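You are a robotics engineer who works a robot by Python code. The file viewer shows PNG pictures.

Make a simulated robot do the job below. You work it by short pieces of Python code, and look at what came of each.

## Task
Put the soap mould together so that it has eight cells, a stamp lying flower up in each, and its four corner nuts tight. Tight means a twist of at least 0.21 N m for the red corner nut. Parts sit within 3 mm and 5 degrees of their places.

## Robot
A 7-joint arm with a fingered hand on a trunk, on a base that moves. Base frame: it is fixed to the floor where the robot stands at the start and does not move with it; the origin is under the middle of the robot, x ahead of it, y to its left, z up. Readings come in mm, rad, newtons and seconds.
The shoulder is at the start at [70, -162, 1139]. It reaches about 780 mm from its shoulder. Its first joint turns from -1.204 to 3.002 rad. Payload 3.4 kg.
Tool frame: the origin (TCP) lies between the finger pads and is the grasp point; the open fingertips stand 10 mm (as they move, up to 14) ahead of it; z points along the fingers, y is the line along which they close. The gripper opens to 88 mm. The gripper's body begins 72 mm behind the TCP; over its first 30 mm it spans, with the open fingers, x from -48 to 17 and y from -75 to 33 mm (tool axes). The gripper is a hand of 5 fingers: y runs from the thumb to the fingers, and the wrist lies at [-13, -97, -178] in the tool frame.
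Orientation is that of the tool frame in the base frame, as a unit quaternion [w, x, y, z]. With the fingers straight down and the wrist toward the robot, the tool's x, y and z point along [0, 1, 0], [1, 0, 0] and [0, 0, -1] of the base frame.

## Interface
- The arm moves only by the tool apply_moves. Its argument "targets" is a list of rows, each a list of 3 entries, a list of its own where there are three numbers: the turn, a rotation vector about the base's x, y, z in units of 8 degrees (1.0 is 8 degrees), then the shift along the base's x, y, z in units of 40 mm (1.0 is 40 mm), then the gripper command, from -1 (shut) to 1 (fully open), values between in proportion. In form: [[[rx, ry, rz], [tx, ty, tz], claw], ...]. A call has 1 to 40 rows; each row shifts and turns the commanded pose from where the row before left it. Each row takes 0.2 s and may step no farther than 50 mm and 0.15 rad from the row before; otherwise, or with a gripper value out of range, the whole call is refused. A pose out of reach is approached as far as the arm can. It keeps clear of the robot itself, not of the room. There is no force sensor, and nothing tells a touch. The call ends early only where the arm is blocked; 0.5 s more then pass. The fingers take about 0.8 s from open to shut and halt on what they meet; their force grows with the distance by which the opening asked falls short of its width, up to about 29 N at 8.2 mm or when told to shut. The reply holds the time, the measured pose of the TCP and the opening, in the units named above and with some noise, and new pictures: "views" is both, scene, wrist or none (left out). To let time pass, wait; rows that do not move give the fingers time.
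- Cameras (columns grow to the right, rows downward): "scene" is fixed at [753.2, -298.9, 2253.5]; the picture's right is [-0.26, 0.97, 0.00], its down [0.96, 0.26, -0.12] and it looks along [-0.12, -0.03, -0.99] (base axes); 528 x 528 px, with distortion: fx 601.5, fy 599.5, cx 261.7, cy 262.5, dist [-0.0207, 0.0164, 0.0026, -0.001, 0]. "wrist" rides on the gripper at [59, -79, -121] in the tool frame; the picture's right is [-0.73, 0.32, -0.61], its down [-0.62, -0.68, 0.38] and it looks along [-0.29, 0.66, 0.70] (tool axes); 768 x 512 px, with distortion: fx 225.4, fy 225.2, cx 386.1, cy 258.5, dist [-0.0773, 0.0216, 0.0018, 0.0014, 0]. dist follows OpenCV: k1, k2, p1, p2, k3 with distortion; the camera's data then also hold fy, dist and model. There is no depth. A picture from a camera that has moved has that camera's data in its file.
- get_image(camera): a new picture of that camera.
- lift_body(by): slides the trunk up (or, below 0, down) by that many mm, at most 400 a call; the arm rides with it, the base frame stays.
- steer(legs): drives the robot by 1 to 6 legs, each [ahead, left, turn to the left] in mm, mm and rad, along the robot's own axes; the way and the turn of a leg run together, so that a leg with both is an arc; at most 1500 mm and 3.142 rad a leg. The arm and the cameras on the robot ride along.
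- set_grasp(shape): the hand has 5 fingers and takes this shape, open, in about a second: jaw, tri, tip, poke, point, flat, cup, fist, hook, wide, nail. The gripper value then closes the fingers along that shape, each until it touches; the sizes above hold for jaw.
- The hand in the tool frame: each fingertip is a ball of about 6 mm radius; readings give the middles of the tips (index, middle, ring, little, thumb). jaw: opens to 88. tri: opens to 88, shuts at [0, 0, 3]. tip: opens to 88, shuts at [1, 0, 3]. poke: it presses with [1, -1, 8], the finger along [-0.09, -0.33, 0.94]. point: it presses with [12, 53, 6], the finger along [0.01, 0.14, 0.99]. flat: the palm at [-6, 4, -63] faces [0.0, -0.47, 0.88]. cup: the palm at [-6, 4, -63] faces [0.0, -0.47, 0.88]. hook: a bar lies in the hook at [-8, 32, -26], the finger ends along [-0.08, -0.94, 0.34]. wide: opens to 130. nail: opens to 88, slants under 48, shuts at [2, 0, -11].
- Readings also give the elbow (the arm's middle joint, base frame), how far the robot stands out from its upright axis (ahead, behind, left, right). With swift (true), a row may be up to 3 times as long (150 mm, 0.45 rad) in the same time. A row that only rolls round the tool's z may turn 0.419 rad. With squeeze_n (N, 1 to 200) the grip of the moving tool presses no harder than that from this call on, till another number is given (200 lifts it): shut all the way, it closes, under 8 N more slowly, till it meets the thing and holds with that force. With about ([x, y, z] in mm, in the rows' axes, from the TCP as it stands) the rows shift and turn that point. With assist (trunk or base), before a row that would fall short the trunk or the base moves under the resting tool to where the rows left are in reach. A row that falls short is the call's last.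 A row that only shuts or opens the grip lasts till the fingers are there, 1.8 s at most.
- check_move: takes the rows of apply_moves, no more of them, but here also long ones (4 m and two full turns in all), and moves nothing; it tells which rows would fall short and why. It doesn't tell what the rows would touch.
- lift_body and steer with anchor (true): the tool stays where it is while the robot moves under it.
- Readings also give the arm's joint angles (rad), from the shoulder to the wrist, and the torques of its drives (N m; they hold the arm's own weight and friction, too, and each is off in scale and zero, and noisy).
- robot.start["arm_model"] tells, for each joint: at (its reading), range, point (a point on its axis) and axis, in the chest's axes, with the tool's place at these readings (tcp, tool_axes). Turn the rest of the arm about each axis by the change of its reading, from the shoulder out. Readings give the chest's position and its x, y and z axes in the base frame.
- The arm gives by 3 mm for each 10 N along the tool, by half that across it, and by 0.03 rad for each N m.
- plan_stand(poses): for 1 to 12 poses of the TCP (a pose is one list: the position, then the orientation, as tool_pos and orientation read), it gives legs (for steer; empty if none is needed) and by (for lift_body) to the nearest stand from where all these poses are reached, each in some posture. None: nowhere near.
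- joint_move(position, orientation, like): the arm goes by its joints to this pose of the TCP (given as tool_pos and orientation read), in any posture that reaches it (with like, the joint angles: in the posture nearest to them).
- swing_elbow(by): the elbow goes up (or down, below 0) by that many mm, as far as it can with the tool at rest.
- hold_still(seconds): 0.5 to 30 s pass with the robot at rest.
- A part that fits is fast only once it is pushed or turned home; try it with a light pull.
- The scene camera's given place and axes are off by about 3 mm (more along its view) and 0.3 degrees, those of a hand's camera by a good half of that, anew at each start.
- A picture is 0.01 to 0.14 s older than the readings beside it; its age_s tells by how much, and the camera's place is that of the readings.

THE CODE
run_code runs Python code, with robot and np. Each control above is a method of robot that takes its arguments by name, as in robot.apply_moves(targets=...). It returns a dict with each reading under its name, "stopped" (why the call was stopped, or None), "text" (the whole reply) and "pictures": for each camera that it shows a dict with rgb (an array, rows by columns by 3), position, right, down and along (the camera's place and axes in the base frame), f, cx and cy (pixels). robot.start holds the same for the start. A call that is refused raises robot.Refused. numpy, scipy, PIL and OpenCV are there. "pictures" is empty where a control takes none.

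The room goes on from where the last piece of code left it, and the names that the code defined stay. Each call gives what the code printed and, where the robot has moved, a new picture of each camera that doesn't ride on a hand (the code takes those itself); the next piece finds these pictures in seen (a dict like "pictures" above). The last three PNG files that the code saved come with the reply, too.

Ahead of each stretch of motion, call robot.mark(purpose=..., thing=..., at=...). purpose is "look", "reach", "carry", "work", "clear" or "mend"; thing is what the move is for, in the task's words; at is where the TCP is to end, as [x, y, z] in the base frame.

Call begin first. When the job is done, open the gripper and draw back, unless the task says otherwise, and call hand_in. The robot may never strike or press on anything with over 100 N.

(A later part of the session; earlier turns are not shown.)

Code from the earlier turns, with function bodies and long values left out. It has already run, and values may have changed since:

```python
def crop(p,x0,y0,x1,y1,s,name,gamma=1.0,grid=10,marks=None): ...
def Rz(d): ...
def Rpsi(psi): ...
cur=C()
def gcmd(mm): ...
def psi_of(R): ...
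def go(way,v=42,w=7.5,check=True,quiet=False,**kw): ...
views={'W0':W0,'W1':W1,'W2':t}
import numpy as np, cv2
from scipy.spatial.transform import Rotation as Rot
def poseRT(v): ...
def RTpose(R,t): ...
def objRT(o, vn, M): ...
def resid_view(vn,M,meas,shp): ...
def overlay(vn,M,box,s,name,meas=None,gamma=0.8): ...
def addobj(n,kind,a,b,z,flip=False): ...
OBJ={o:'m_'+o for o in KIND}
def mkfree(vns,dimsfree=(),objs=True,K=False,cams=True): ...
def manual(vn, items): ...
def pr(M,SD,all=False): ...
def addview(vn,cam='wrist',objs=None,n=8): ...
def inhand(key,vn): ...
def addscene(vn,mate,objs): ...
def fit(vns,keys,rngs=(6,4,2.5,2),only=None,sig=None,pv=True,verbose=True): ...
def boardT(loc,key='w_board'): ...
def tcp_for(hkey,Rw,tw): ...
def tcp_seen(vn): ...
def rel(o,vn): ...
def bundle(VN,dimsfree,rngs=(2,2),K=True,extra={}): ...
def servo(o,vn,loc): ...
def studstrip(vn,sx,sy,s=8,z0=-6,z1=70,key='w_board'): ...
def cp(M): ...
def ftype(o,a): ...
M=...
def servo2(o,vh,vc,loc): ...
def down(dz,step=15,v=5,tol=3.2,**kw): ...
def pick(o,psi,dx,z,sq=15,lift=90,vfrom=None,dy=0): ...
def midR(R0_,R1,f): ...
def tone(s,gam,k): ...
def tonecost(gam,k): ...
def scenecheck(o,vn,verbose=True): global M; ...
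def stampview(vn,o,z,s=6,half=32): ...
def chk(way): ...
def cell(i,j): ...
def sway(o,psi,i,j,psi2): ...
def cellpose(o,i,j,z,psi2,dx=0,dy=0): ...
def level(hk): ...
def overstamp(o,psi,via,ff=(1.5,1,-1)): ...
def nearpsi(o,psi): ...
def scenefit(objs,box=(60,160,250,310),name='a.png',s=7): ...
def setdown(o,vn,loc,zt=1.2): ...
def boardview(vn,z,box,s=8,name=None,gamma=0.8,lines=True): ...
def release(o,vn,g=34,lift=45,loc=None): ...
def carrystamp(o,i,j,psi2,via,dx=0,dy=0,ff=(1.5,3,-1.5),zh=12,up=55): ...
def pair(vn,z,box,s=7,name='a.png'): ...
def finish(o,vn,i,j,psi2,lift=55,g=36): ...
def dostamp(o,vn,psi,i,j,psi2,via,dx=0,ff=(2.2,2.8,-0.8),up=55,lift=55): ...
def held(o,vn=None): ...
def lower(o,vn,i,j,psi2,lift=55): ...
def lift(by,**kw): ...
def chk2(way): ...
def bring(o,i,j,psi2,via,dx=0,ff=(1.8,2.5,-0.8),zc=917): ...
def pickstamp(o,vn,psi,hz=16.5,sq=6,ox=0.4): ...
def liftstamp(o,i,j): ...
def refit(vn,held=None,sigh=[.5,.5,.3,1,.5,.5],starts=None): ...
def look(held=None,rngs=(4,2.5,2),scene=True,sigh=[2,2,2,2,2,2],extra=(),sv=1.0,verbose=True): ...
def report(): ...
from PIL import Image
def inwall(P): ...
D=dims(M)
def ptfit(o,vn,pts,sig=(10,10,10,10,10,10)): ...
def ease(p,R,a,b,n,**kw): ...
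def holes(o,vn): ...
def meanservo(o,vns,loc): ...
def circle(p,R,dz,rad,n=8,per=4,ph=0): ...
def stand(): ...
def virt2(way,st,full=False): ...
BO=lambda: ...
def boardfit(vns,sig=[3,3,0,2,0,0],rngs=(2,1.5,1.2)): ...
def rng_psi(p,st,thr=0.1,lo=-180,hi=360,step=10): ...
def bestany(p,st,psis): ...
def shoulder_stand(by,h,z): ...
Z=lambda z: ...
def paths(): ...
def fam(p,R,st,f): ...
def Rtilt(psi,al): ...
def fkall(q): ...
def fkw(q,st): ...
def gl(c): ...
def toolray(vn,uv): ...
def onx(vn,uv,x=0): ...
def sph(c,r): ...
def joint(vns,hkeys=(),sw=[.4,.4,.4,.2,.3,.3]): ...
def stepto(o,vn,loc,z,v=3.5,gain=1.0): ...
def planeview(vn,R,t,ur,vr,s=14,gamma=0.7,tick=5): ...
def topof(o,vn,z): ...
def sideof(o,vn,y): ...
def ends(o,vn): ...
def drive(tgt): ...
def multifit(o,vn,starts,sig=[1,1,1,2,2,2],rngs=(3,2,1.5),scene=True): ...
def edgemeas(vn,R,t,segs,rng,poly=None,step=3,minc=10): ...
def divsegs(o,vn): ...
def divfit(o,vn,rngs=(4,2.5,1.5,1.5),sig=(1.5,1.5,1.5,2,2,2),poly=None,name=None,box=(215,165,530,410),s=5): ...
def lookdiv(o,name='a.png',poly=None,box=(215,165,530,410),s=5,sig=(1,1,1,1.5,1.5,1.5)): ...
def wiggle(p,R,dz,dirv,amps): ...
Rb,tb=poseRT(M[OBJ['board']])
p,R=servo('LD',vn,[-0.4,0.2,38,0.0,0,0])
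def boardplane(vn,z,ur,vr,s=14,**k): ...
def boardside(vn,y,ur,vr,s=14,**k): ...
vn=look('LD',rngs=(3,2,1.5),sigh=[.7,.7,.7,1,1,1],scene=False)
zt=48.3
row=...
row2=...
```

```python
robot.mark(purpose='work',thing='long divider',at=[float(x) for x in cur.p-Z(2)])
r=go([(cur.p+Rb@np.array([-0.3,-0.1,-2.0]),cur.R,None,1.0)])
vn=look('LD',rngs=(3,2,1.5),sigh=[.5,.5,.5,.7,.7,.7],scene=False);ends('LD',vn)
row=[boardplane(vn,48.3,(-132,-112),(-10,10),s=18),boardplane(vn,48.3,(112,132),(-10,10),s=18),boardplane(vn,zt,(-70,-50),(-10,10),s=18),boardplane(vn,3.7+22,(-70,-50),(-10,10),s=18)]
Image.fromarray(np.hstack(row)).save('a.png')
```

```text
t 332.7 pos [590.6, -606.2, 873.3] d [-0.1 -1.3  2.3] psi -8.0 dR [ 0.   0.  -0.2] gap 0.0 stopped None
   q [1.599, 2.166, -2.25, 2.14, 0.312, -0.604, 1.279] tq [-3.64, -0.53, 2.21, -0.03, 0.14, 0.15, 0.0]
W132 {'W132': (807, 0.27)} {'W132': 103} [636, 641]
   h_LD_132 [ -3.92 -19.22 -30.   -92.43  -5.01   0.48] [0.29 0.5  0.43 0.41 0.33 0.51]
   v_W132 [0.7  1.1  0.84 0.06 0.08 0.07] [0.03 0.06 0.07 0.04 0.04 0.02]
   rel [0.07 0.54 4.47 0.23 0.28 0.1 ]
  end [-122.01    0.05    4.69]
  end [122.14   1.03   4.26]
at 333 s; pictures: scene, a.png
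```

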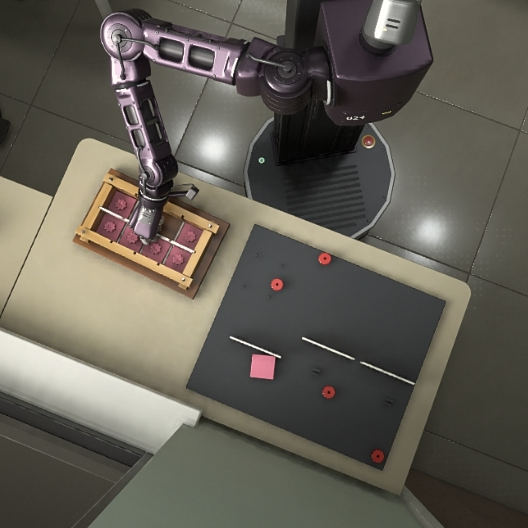

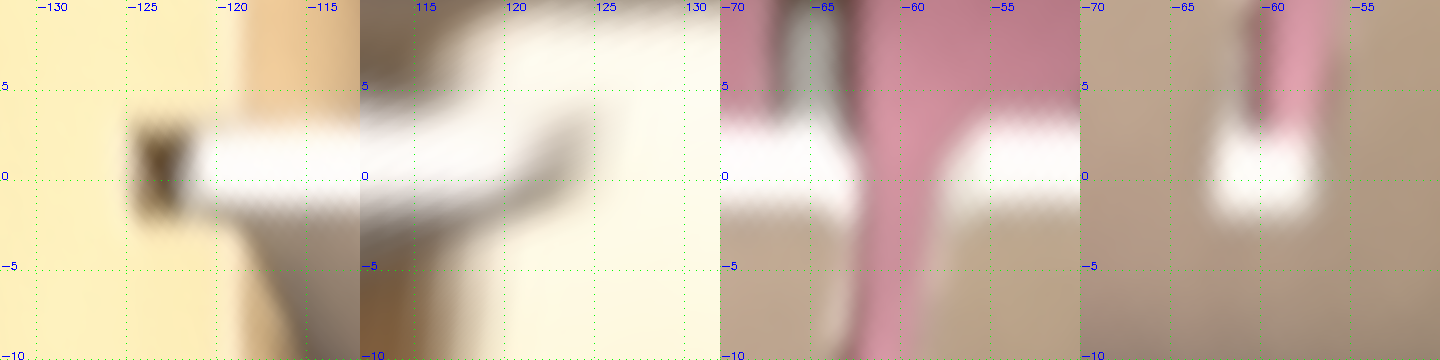

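```python
robot.mark(purpose='clear',thing='long divider',at=[float(x) for x in cur.p+Z(60)])
r=ease(cur.p+Z(1.5),cur.R,0,22,4)
M['b_LD']=np.array([0,0.3,3.9,0.1,0,0.]);OBJ['LD']='b_LD'
M['h_D1']=np.array([-0.8,-28,-32,-90.5,0,0.])
pP,RP=tcp_for('h_D1',*poseRT(M['m_D1']+[0,0,M['D_zm'][0],0,0,0]));aP=psi_of(RP)
pS,RS=tcp_for('h_D1',*boardT([60,0,4,90,0,0],OBJ['board']));aS=psi_of(RS);print(pP,aP,pS,aS)
r=go([(cur.p+Z(22),cur.R,gcmd(24),11),(cur.p+[8,10,58],Rpsi(-8),None,25)])
vn=look(None,rngs=(3,2,1.5),extra=[('LD',[1,.5,.7,.3,.5,.3])],scene=False)
print(chk2([((720,-400,935),aP),(pP+Z(32),aP),(pP,aP),(pP+Z(70),aP),((680,-480,955),40),(pS+[10,15,75],aS),(pS,aS),(pS+Z(60),aS)]))
robot.mark(purpose='reach',thing='short divider',at=[float(x) for x in pP])
r=go([((720,-400,935),aP),(pP+[-6,-10,58],aP),(pP+Z(32),aP,None,25)],v=42)
vn=look(None,rngs=(5,3,2),extra=[('D1',[1,1,0,1,0,0]),('S7',[1,1,0,1,0,0])],scene=False,sv=1.5)
Rw,tw=objRT('D1',vn,M);ps,Rs=tcp_seen(vn);print(((np.array(cur.r['fingertips'])@Rs.T+ps-tw)@Rw).round(1))
overlay(vn,M,(0,0,768,512),2,'a.png',1)
```

```text
t 334.6 pos [591.9, -606.8, 873.2] d [ 1.2 -1.9  0.7] psi -8.0 dR [ 0.1  0.1 -0.2] gap 22.3 stopped None
   q [1.599, 2.166, -2.253, 2.142, 0.311, -0.604, 1.281] tq [-2.77, 0.1, 3.94, 0.41, -0.2, 0.26, 0.03]
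[ 785.88930273 -287.65017249  860.32362909] -6.199999999999996 [ 548.66742132 -678.80207347  875.79      ] 80.04
t 335.9 pos [600.5, -595.5, 930.3] d [ 1.8 -0.6 -0.2] psi -8.0 dR [-0.2 -0.1 -0. ] gap 24.7 stopped None
   q [1.363, 2.135, -1.899, 2.213, 0.688, -0.691, 1.121] tq [-2.61, 2.63, 4.35, -0.04, -0.13, 0.26, 0.05]
W133 {'W133': (782, 0.18)} {'W133': 0} [690, 689]
   v_W133 [ 0.32  0.45  0.24 -0.21 -0.16  0.05] [0.06 0.08 0.08 0.03 0.04 0.02]
   b_LD [ 0.    0.25  3.93  0.13 -0.03 -0.01] [1.   0.35 0.62 0.13 0.4  0.27]
every row is in reach
t 339.2 pos [787.1, -289.1, 891.7] d [ 1.2 -1.4 -0.6] psi -6.5 dR [ 0.1  0.2 -0.3] gap 24.7 stopped None
   q [1.412, 0.946, -1.843, 1.693, 0.717, -1.131, 1.634] tq [10.39, 2.11, 4.65, -0.28, -0.37, 0.08, 0.03]
W134 {'W134': (209, 0.13)} {'W134': 0} [193]
   v_W134 [-0.8   0.41  0.41 -0.06  0.12 -0.08] [0.1  0.35 0.23 0.1  0.12 0.03]
   m_D1 [ 782.23 -315.05    0.    -96.73    0.      0.  ] [0.15 0.7  0.   0.16 0.   0.  ]
   w_S7 [ 821.93 -287.66  842.6    99.04  180.      0.  ] [1. 1. 0. 1. 0. 0.]
[[-33.5  19.4  61. ]
 [-19.9  19.5  60.5]
 [ -5.9  -4.6 109.6]
 [  3.8  -4.7 116.9]
 [-25.8 -16.6  62. ]]
at 339 s; pictures: scene, a.png
```

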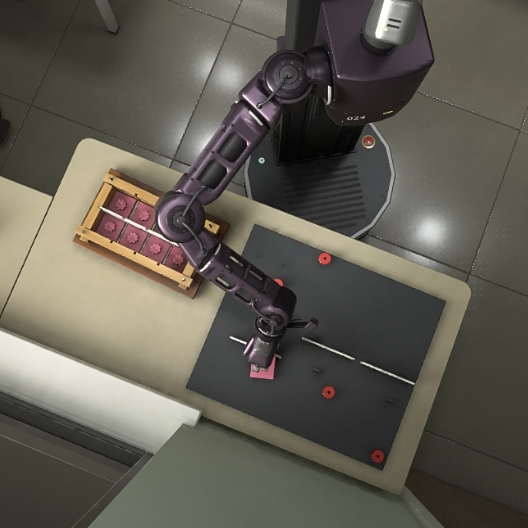

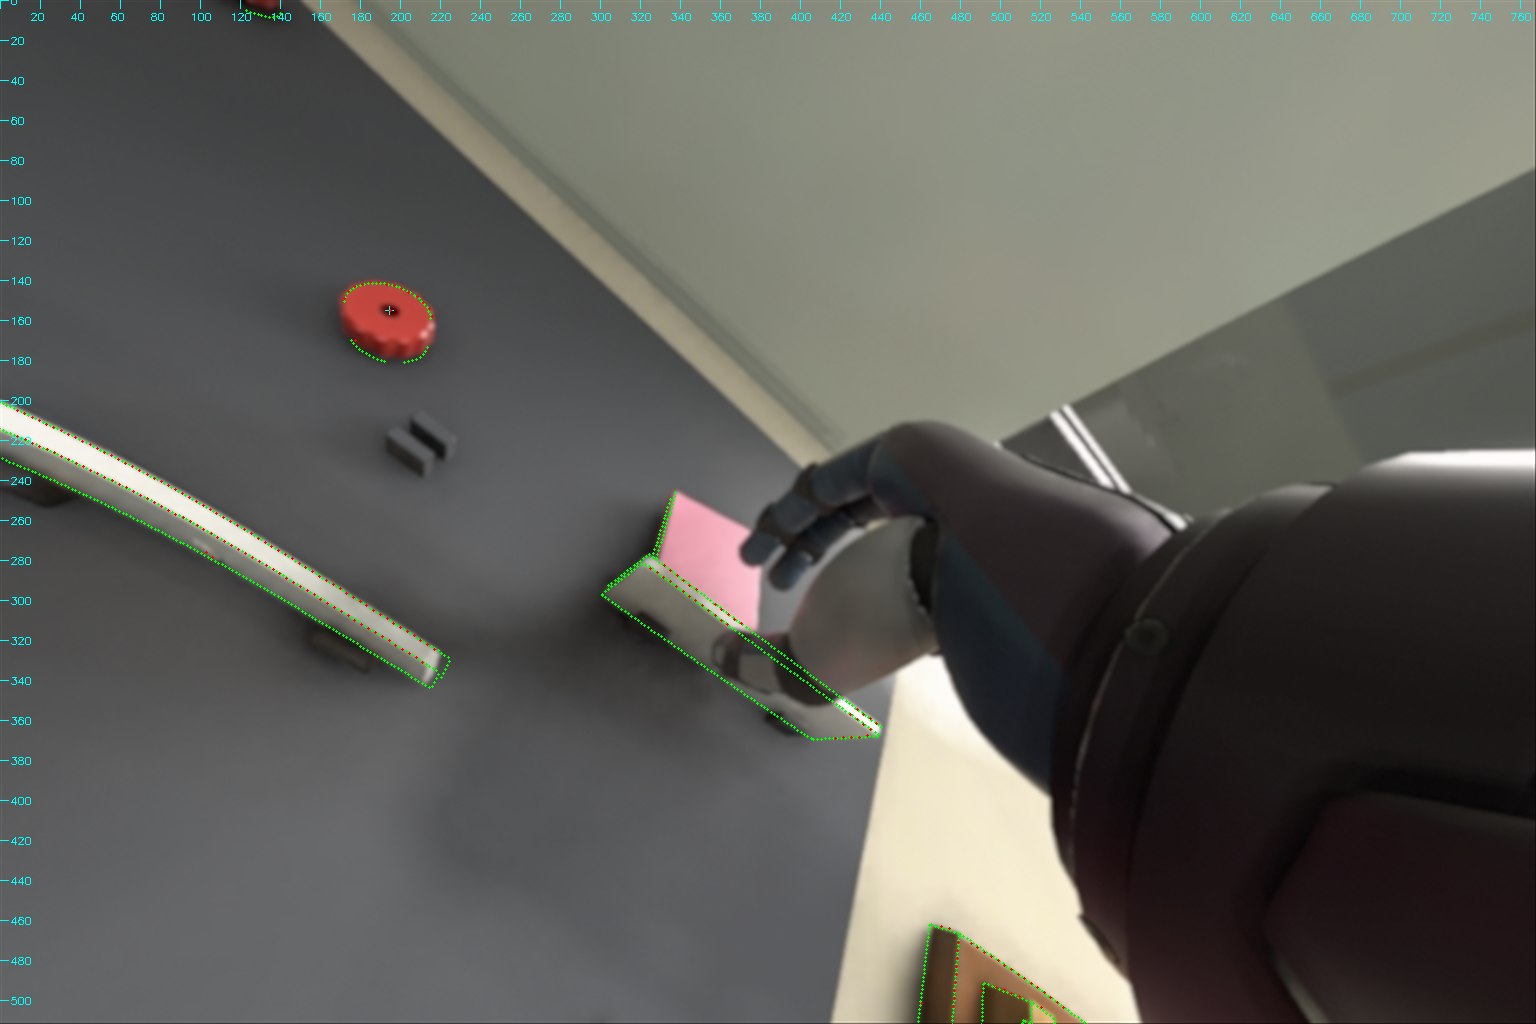

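```python
def pickdiv(o,vn,x,via):
    k='h_'+o;M[k]=np.array([-0.8,-28,-32,-90.5,0,0.])
    pP,RP=tcp_for(k,*poseRT(M['m_'+o]+[0,0,M['D_zm'][0],0,0,0]))
    off=np.clip(views[vn]['cmd'][0]-tcp_seen(vn)[0],-1.5,1.5);p=pP+off
    go([(p+Z(10),RP,None,22),(p,RP,gcmd(16),10)])
    go([(cur.p,cur.R,-1)],squeeze_n=15);print(cur.r['fingertips'])
    OBJ[o]=k;M[k][:]=[-2,-27,-31.5,-90.5,-2.5,0]
    pS,RS=tcp_for(k,*boardT([x,0,60,90,0,0],OBJ['board']));robot.mark(purpose='carry',thing='short divider',at=[float(v) for v in pS-Z(56)])
    r=go([(cur.p+Z(14),cur.R,None,7),(cur.p+[-4,-8,66],cur.R,None,22),via[0]],v=32,w=7)
    vn=look(o,rngs=(9,6,4,2.5,2),sigh=[2,2,2,4,3,3],scene=False);divfit(o,vn,name='b.png')
    w_=RTpose(*objRT(o,vn,M))
    if abs(w_[5])>6 or abs(w_[4])>10: print('TILTED',w_);return vn
    p,R=tcp_for(OBJ[o],*boardT([x,0,60,90,0,0],OBJ['board']));p=p+[0,1,-0.5]
    r=go(via[1:]+[(p+[6,10,26],R),(p,R,None,13)],v=32,w=7)
    return lookdiv(o,sig=(1.5,1.5,1.5,3,2,2),box=(260,200,500,400),s=6)
vn=pickdiv('D1',vn,59.8,[((740,-400,955),15),((620,-590,962),62)])
```

```text
t 340.3 pos [785.6, -288.0, 860.5] d [ 0.5 -1.8  0.4] psi -6.5 dR [ 0.1  0.2 -0.3] gap 16.7 stopped None
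   q [1.337, 0.915, -1.845, 1.635, 0.66, -1.084, 1.674] tq [10.87, 2.66, 4.45, -0.14, -0.34, 0.05, 0.03]
t 341.5 pos [785.8, -287.8, 860.2] d [ 0.7 -1.6  0.1] psi -6.5 dR [ 0.1  0.2 -0.3] gap 0.0 stopped None
   q [1.337, 0.913, -1.843, 1.635, 0.66, -1.084, 1.676] tq [10.04, 1.51, 4.28, -0.11, -0.23, 0.04, -0.01]
[[6.7, 5.9, 4.3], [-7.7, 5.5, 3.1], [-20.8, -6.6, -48.1], [-30.0, -6.7, -54.7], [0.6, -5.7, 2.4]]
t 343.9 pos [740.1, -401.1, 955.8] d [ 0.1 -1.1  0.8] psi 14.7 dR [ 0.3 -0.  -0.3] gap 1.2 stopped None
   q [1.529, 1.466, -1.819, 1.99, 0.897, -0.869, 0.988] tq [6.27, 0.57, 5.03, -0.65, -0.15, 0.3, 0.06]
W135 {'W135': (308, 0.23)} {'W135': 73} [244]
   h_D1_135 [ -2.32 -26.25 -32.36 -91.54  -3.43   2.24] [0.53 1.47 1.13 0.55 0.45 0.76]
   v_W135 [-1.19 -1.59 -0.19  0.03 -0.09 -0.09] [0.24 0.29 0.24 0.08 0.1  0.03]
   rel [-222.97  118.27   82.98   23.83   -3.2     2.41]
   h_D1_135 [ -1.91 -27.58 -33.31 -91.3   -3.66   2.58] 87 res 0.1 [(14, -0.01), (16, -0.0), (18, -0.22), (16, 0.35), (11, -0.17), (12, 0.01)]
   rel [-221.95  119.22   82.03   24.07   -3.43    2.76]
t 347.9 pos [548.9, -679.7, 932.0] d [ 1.5 -1.   0.7] psi 80.8 dR [-0.   0.1 -0.1] gap 1.3 stopped None
   q [1.56, 2.063, -1.972, 1.358, 2.402, -1.312, -1.957] tq [-2.41, 0.32, 4.21, -0.98, 0.54, -0.05, 0.04]
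W136 [-0.04 -0.14  1.17 -0.03  0.1  -0.06] [ -2.41 -27.32 -33.4  -91.02  -4.67   2.52] 
   rel [61.83  0.93 59.79 90.25 -1.06  0.16]
  end [ 62.1  -62.05  59.97]
  end [61.56 63.92 59.61]
   h_D1_136 [ -2.07 -28.9  -34.31 -90.7   -5.21   2.94] 71 res 0.1 [(14, 0.08), (16, -0.1), (4, -0.07), (16, 0.06), (9, 0.04), (12, 0.08)]
   rel [61.41  2.54 58.97 90.56 -1.61  0.56]
  end [ 62.02 -60.44  59.59]
  end [60.8  65.52 58.36]
  mean [61.62  1.74 59.38 90.41 -1.33  0.36] [[6.5, 6.5, 3.1], [-7.6, 4.1, 3.1], [0.6, -5.7, 2.4]]
at 348 s; pictures: scene, b.png, a.png
```

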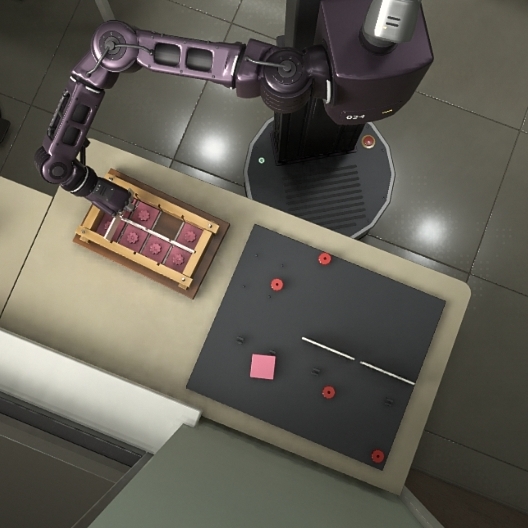

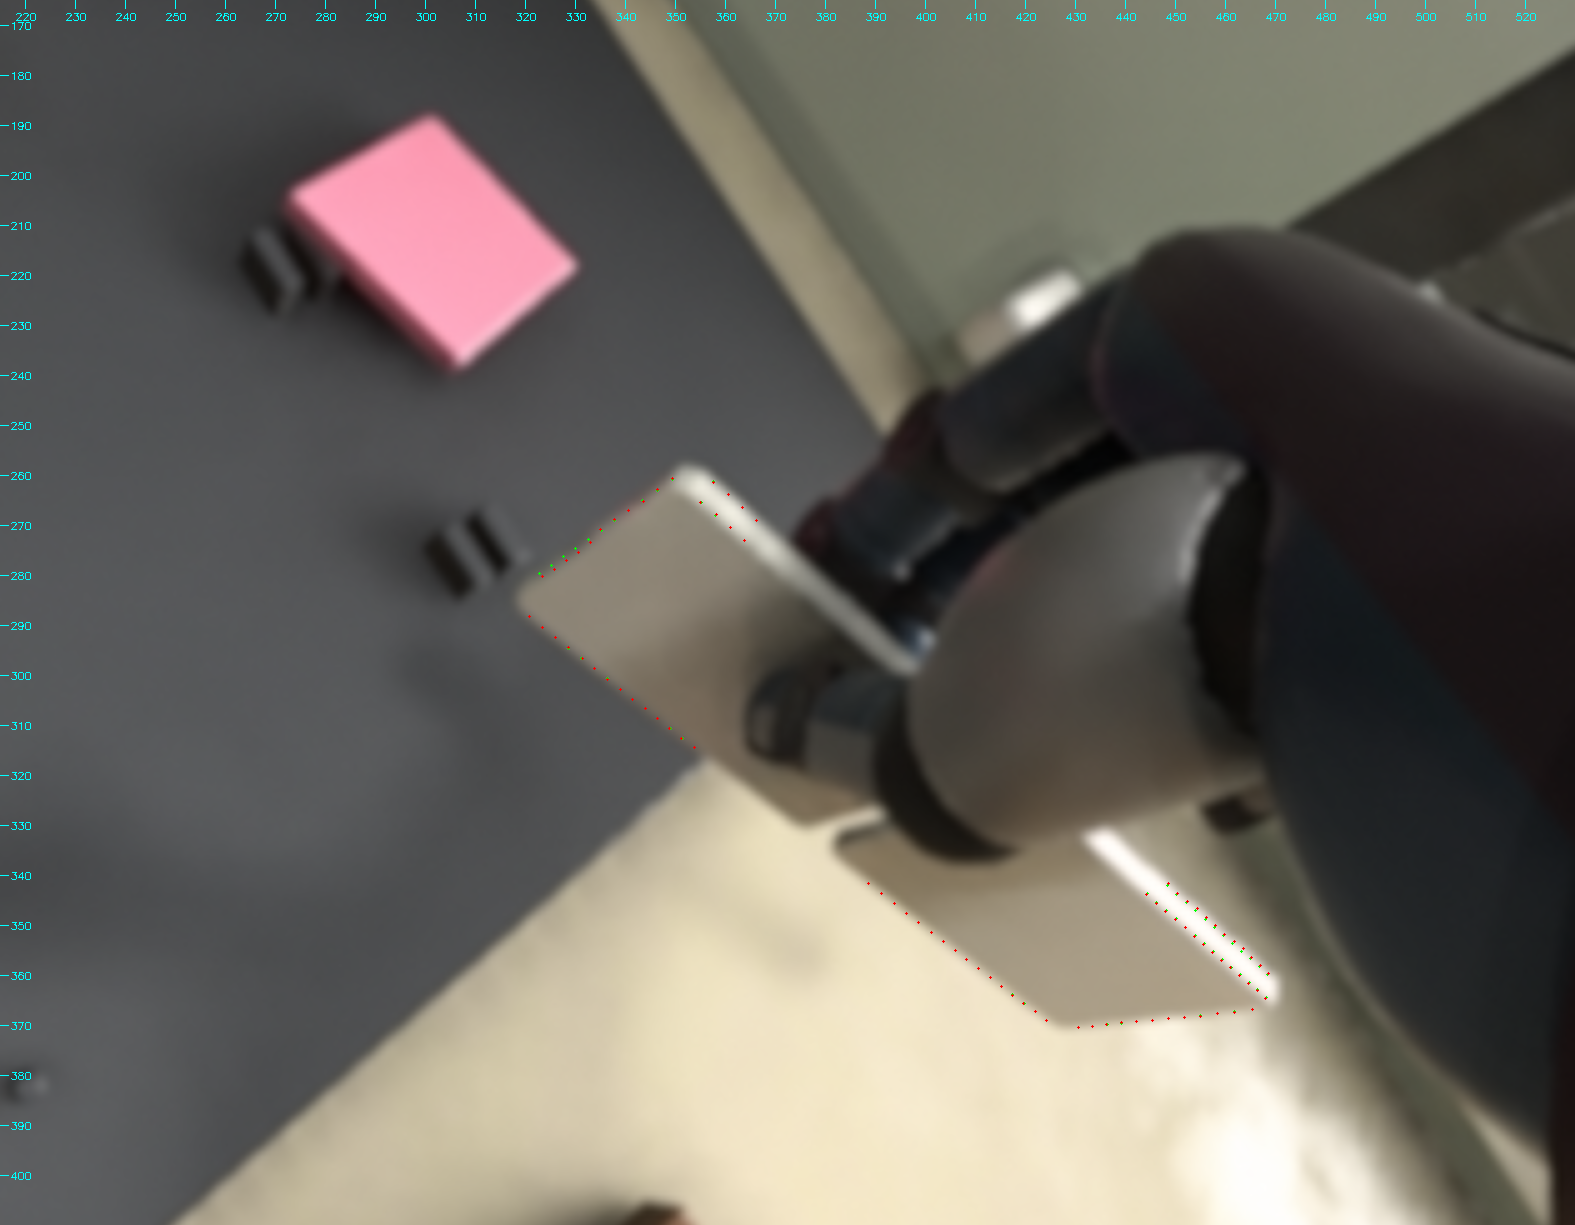

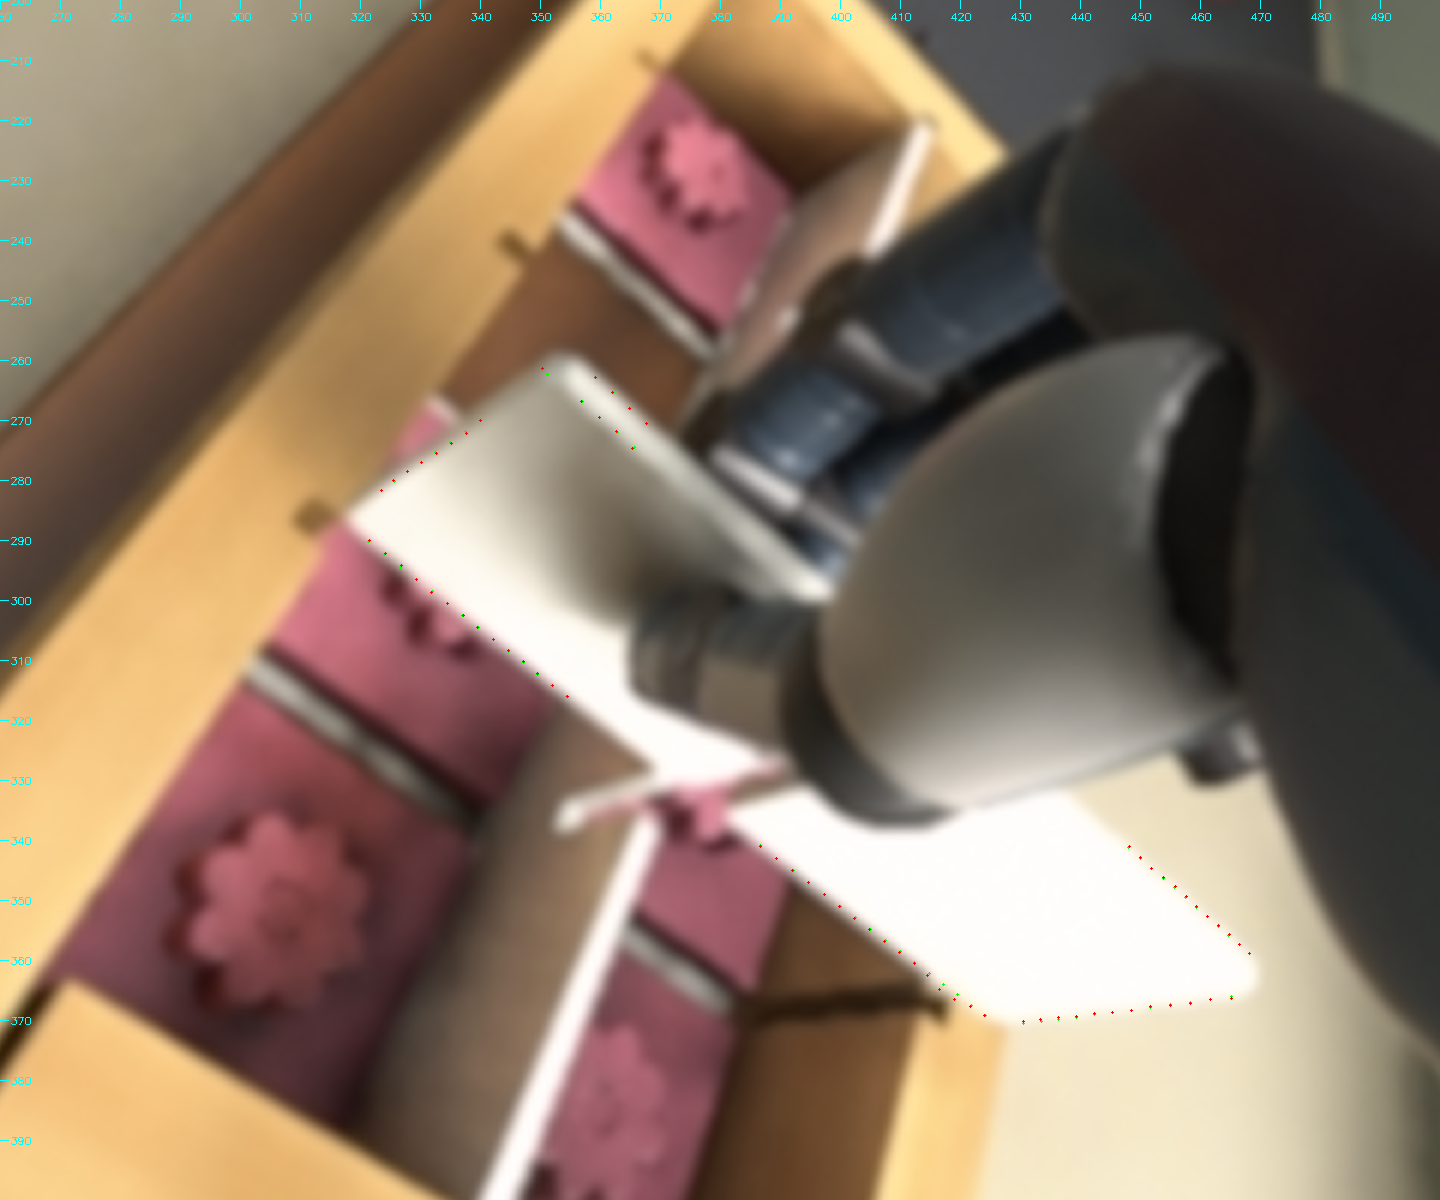

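```python
import inspect
print(vn, rel('D1',vn) if True else '')
print(cur.p, cur.g)
```

```text
W136 [61.62001509  1.73740273 59.38113728 90.40634193 -1.33442255  0.35978475]
[ 547.39124013 -678.74798255  931.33723291] -1
at 348 s; pictures: none, as the robot has not moved
```

```python
p,R=servo('D1',vn,[59.8,0.25,50,89.7,0,0]);print(p,psi_of(R))
r=go([(p,R,None,5)])
vn=lookdiv('D1',box=(260,200,500,400),s=6)
```

```text
[ 545.97823015 -677.03761726  921.75456735] 80.2465414280522
t 348.6 pos [546.5, -678.2, 921.6] d [ 0.5 -1.2 -0.2] psi 80.4 dR [0.2 0.  0.1] gap 1.3 stopped None
   q [1.595, 2.065, -2.028, 1.346, 2.428, -1.297, -1.99] tq [-3.19, 0.57, 4.44, -0.81, 0.49, -0.01, 0.06]
W137 [ 0.92 -0.4   0.59 -0.05  0.28  0.05] [ -2.16 -27.93 -33.95 -90.88  -4.81   2.75] 
   rel [58.83  0.01 49.94 89.9   0.3  -0.03]
  end [ 58.72 -62.98  49.9 ]
  end [58.94 63.   49.98]
   h_D1_137 [ -1.96 -28.86 -34.55 -90.73  -5.21   2.99] 73 res 0.11 [(14, 0.07), (16, -0.11), (4, -0.13), (16, 0.07), (11, -0.01), (12, 0.06)]
   rel [58.57  0.97 49.4  90.05 -0.1   0.19]
  end [ 58.63 -62.02  49.61]
  end [58.51 63.95 49.19]
  mean [58.7   0.49 49.67 89.97  0.1   0.08] [[5.8, 4.4, 3.4], [-7.6, 4.1, 3.1], [-1.0, -5.3, 1.9]]
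at 349 s; pictures: scene, a.png
```

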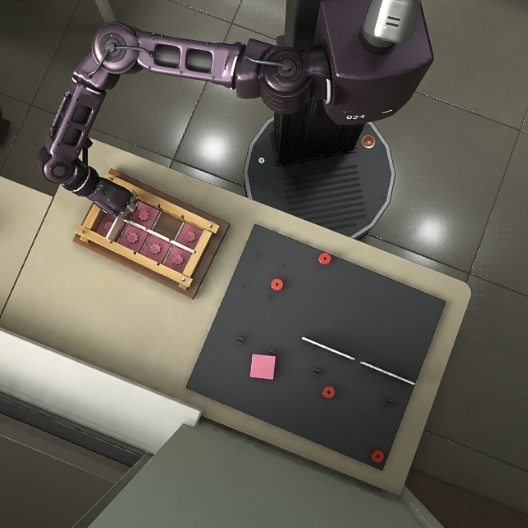

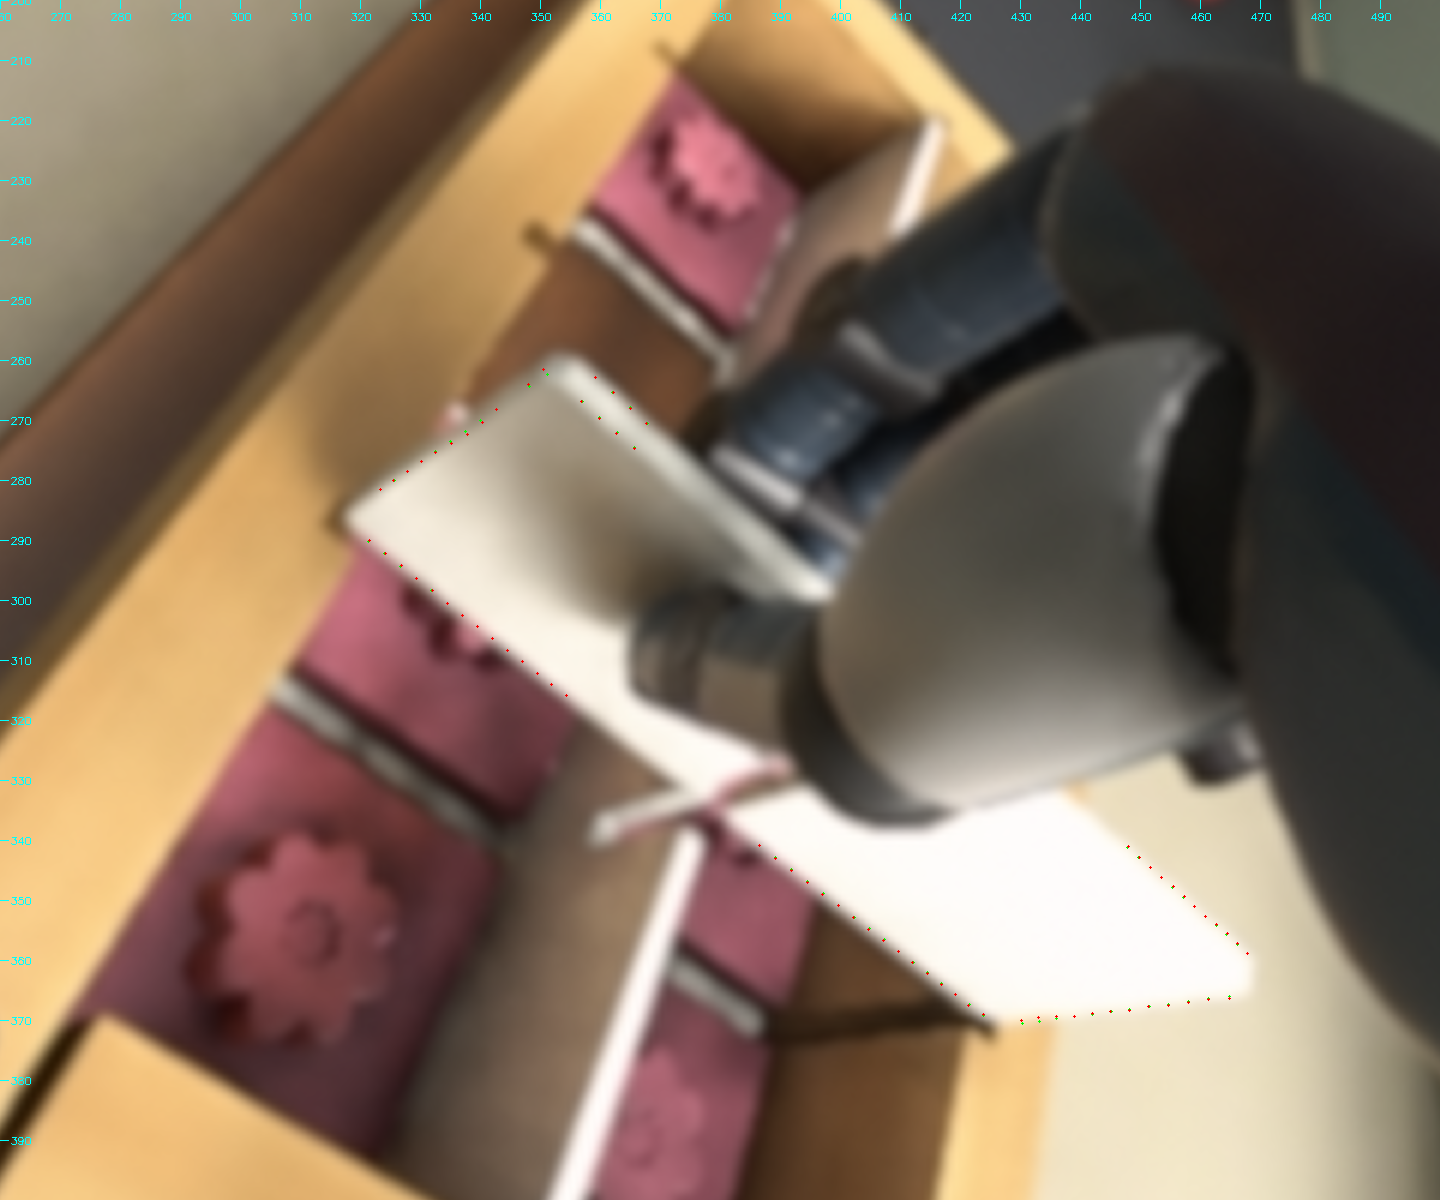

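```python
Rb,tb=poseRT(M[OBJ['board']])
p=cur.p+Rb@np.array([1.0,-0.1,0]);R=Rz(-0.15)@cur.R
r=go([(p,R,None,5)]+wiggle(p,R,7,Rb[:,0],[0,.4,-.4,0]))
vn=lookdiv('D1',box=(260,200,500,400),s=6)
```

```text
t 349.9 pos [546.8, -678.5, 914.9] d [ 1.1 -0.5  0.1] psi 80.4 dR [0.2 0.  0.3] gap 1.3 stopped None
   q [1.611, 2.059, -2.059, 1.335, 2.433, -1.288, -2.005] tq [-2.39, -0.54, 3.89, -1.31, 0.59, -0.09, 0.01]
W138 [-0.22 -0.26  1.01  0.07  0.21  0.12] [ -2.05 -28.32 -34.12 -90.97  -5.05   2.37] 
   rel [59.23 -0.63 43.2  89.75 -0.   -0.36]
  end [ 58.95 -63.61  42.81]
  end [59.5  62.35 43.6 ]
   h_D1_138 [ -1.85 -29.21 -34.69 -90.84  -5.44   2.54] 71 res 0.11 [(12, 0.06), (16, -0.11), (4, -0.07), (15, 0.02), (12, -0.02), (12, 0.06)]
   rel [58.97  0.28 42.7  89.88 -0.4  -0.19]
  end [ 58.83 -62.7   42.49]
  end [59.1  63.27 42.91]
  mean [59.1  -0.17 42.95 89.81 -0.2  -0.28] [[5.8, 4.4, 3.4], [-7.6, 4.1, 3.1], [-1.0, -5.3, 1.9]]
at 350 s; pictures: scene, a.png
```

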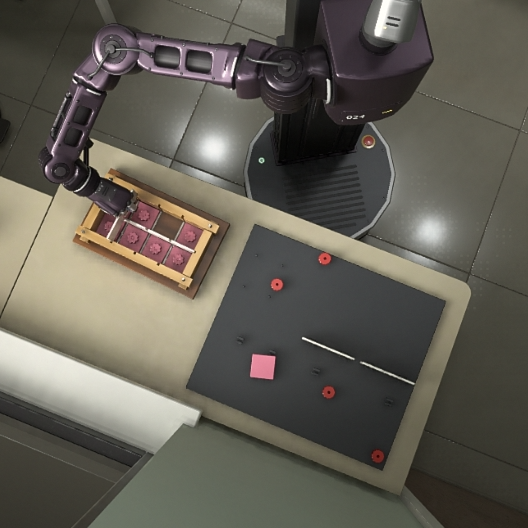

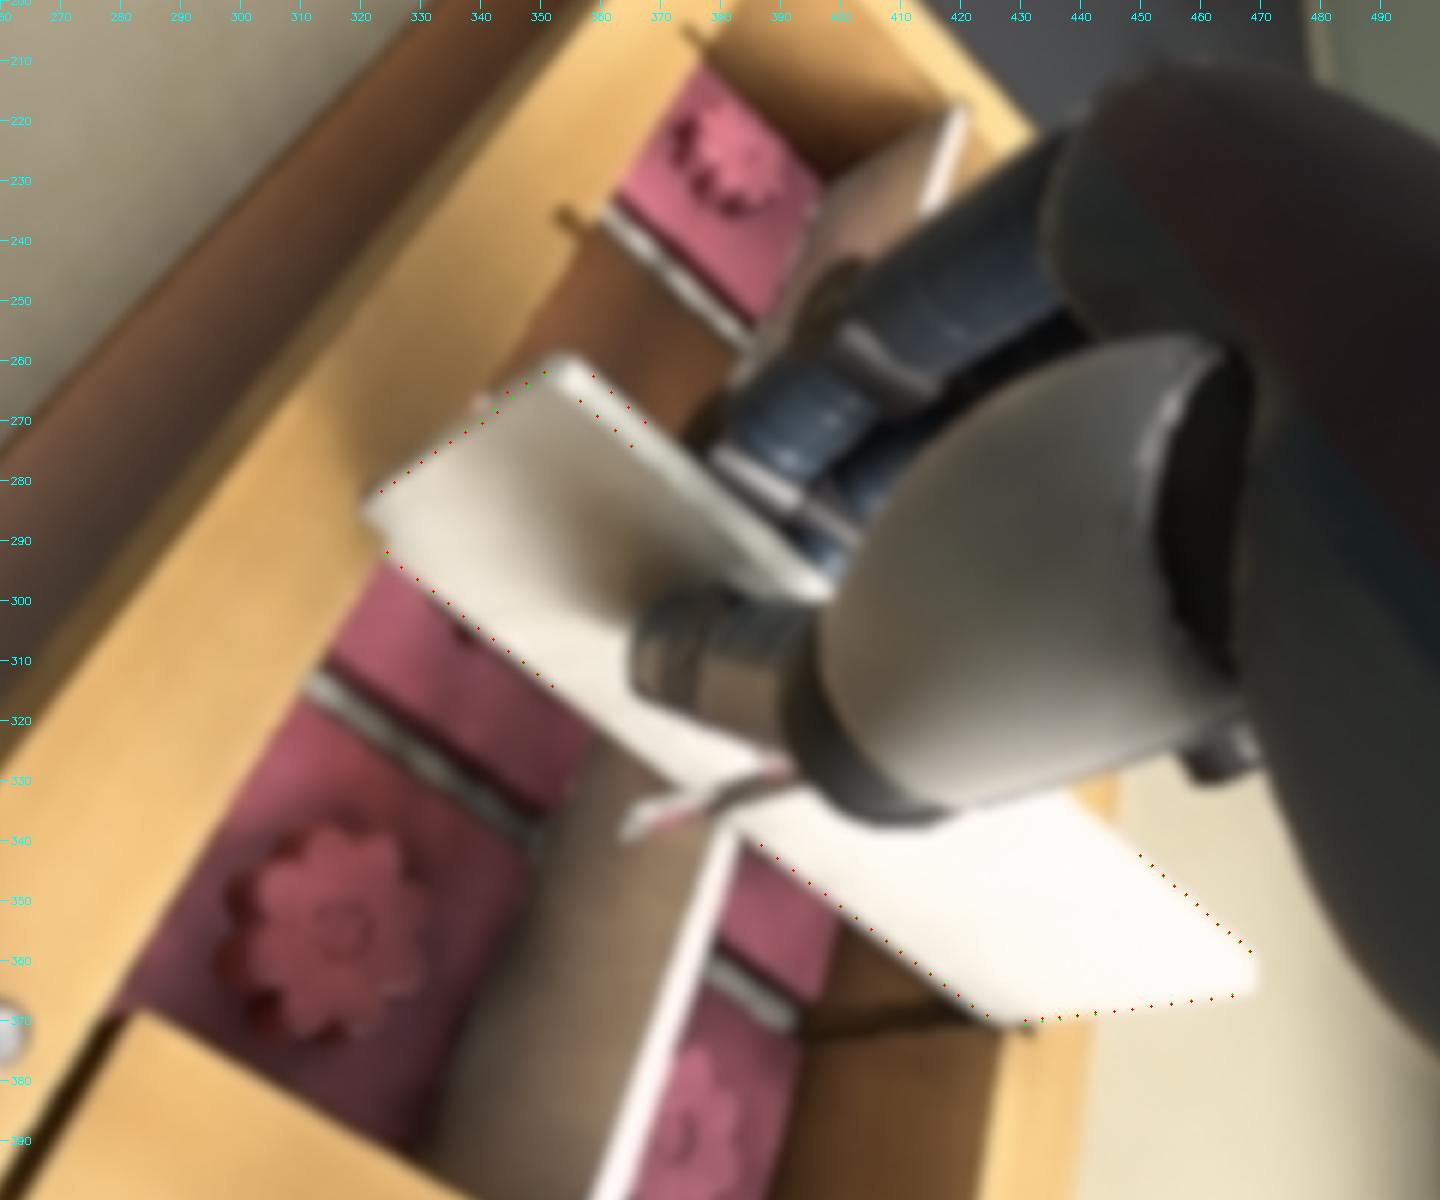

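```python
p=cur.p+Rb@np.array([0.5,0.2,0])-Z(14)
r=go([(p,cur.R,None,5)]+wiggle(p,cur.R,9,Rb[:,0],[0,.2,-.2,0]))
vn=lookdiv('D1',box=(260,200,500,400),s=6)
```

```text
t 351.6 pos [546.5, -678.6, 892.1] d [ 0.7 -0.1  0.3] psi 80.3 dR [0.1 0.  0.2] gap 0.5 stopped None
   q [1.674, 2.03, -2.175, 1.281, 2.457, -1.258, -2.063] tq [-2.62, -0.9, 3.57, -1.62, 0.32, -0.01, 0.01]
W139 [-0.96  0.8   0.72 -0.04  0.28  0.03] [ -1.77 -28.98 -34.04 -90.36  -5.02   1.68] 
   rel [59.49  1.04 20.87 90.35  0.02 -1.16]
  end [ 59.88 -61.93  19.6 ]
  end [59.11 64.01 22.14]
   h_D1_139 [ -1.74 -29.4  -33.57 -90.59  -4.71   1.54] 47 res 0.1 [(10, -0.01), (8, -0.01), (4, -0.07), (14, 0.05), (5, -0.11), (6, -0.01)]
   rel [59.5   1.44 21.36 90.13  0.34 -1.28]
  end [ 59.63 -61.53  19.95]
  end [59.37 64.41 22.76]
  mean [59.5   1.24 21.11 90.24  0.18 -1.22] [[6.0, 6.1, 3.4], [-7.9, 5.9, 3.5], [0.0, -5.4, 2.1]]
at 352 s; pictures: scene, a.png
```

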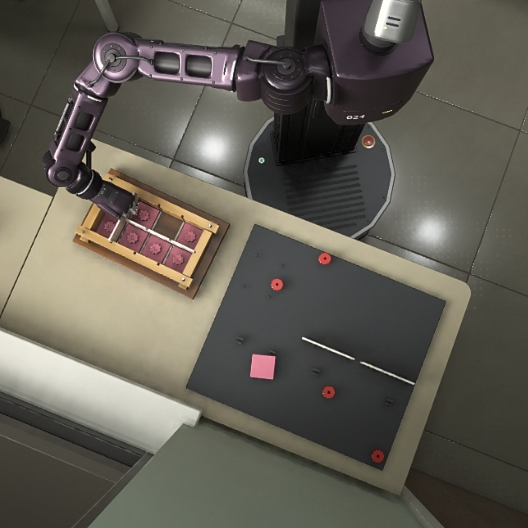

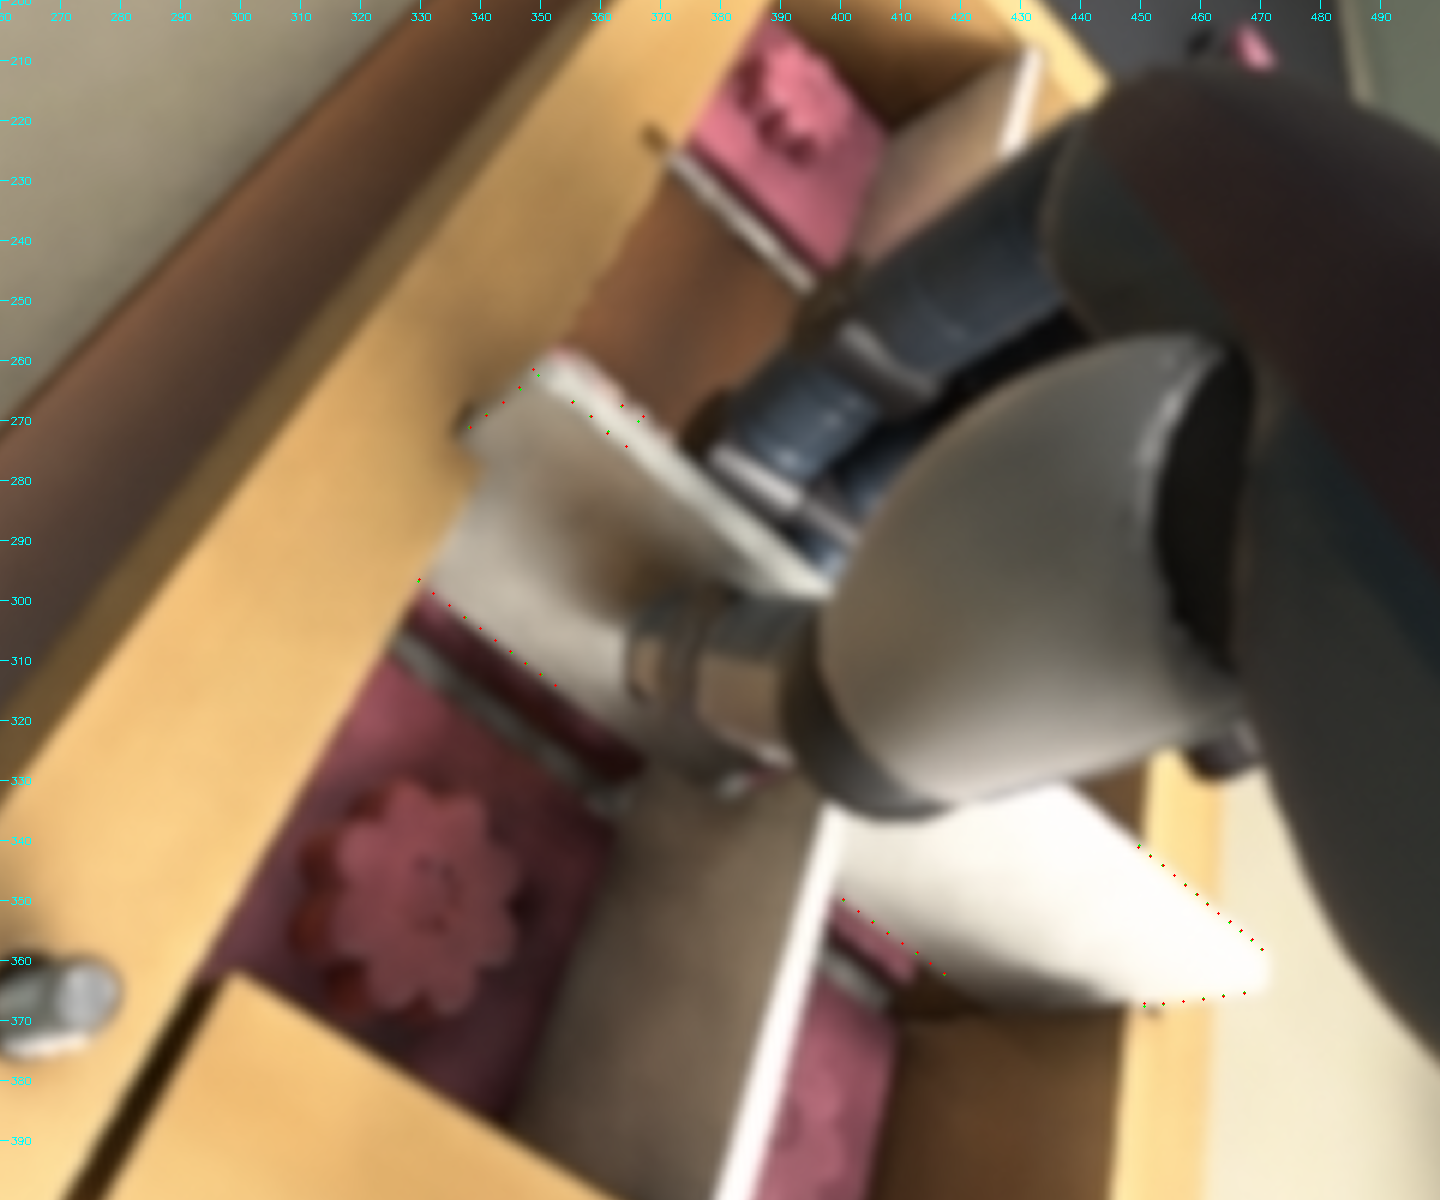

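```python
p,R=servo('D1',vn,[59.6,0.8,13,90.1,0.1,-0.2]);print(p-cur.p,np.degrees(Rot.from_matrix(R@cur.R.T).as_rotvec()))
r=go([(p,R,None,4),(p-Z(8.5),R,None,3)])
vn=lookdiv('D1',box=(260,200,500,400),s=6)
```

```text
[ 0.13349543 -0.00647658 -7.56912764] [ 0.10323628  1.01587634 -0.13791296]
t 353.0 pos [545.9, -678.8, 875.0] d [-0.  -0.3 -0.7] psi 79.9 dR [-0.2 -0.1 -0. ] gap 0.4 stopped None
   q [1.716, 2.004, -2.262, 1.246, 2.475, -1.237, -2.082] tq [-2.16, -1.77, 3.19, -1.1, 0.49, -0.17, 0.03]
W140 [-0.11 -1.14  0.19  0.06  0.31  0.12] [ -1.7  -29.19 -33.72 -90.18  -4.81   1.34] 
   rel [59.95  0.24  4.15 90.15 -0.09 -0.51]
  end [ 60.11 -62.74   3.59]
  end [59.79 63.23  4.7 ]
   h_D1_140 [ -3.26 -28.72 -33.41 -90.58  -6.77   0.85] 46 res 0.2 [(6, -0.14), (8, -0.02), (12, -0.71), (16, 0.11), (4, 0.01)]
   rel [61.54 -0.23  4.31 89.7  -2.03 -0.97]
  end [ 61.23 -63.2    3.24]
  end [61.84 62.75  5.37]
  mean [60.74  0.01  4.23 89.92 -1.06 -0.74] [[5.5, 4.9, 3.2], [-7.9, 5.9, 3.5], [0.0, -5.4, 2.1]]
at 353 s; pictures: scene, a.png
```

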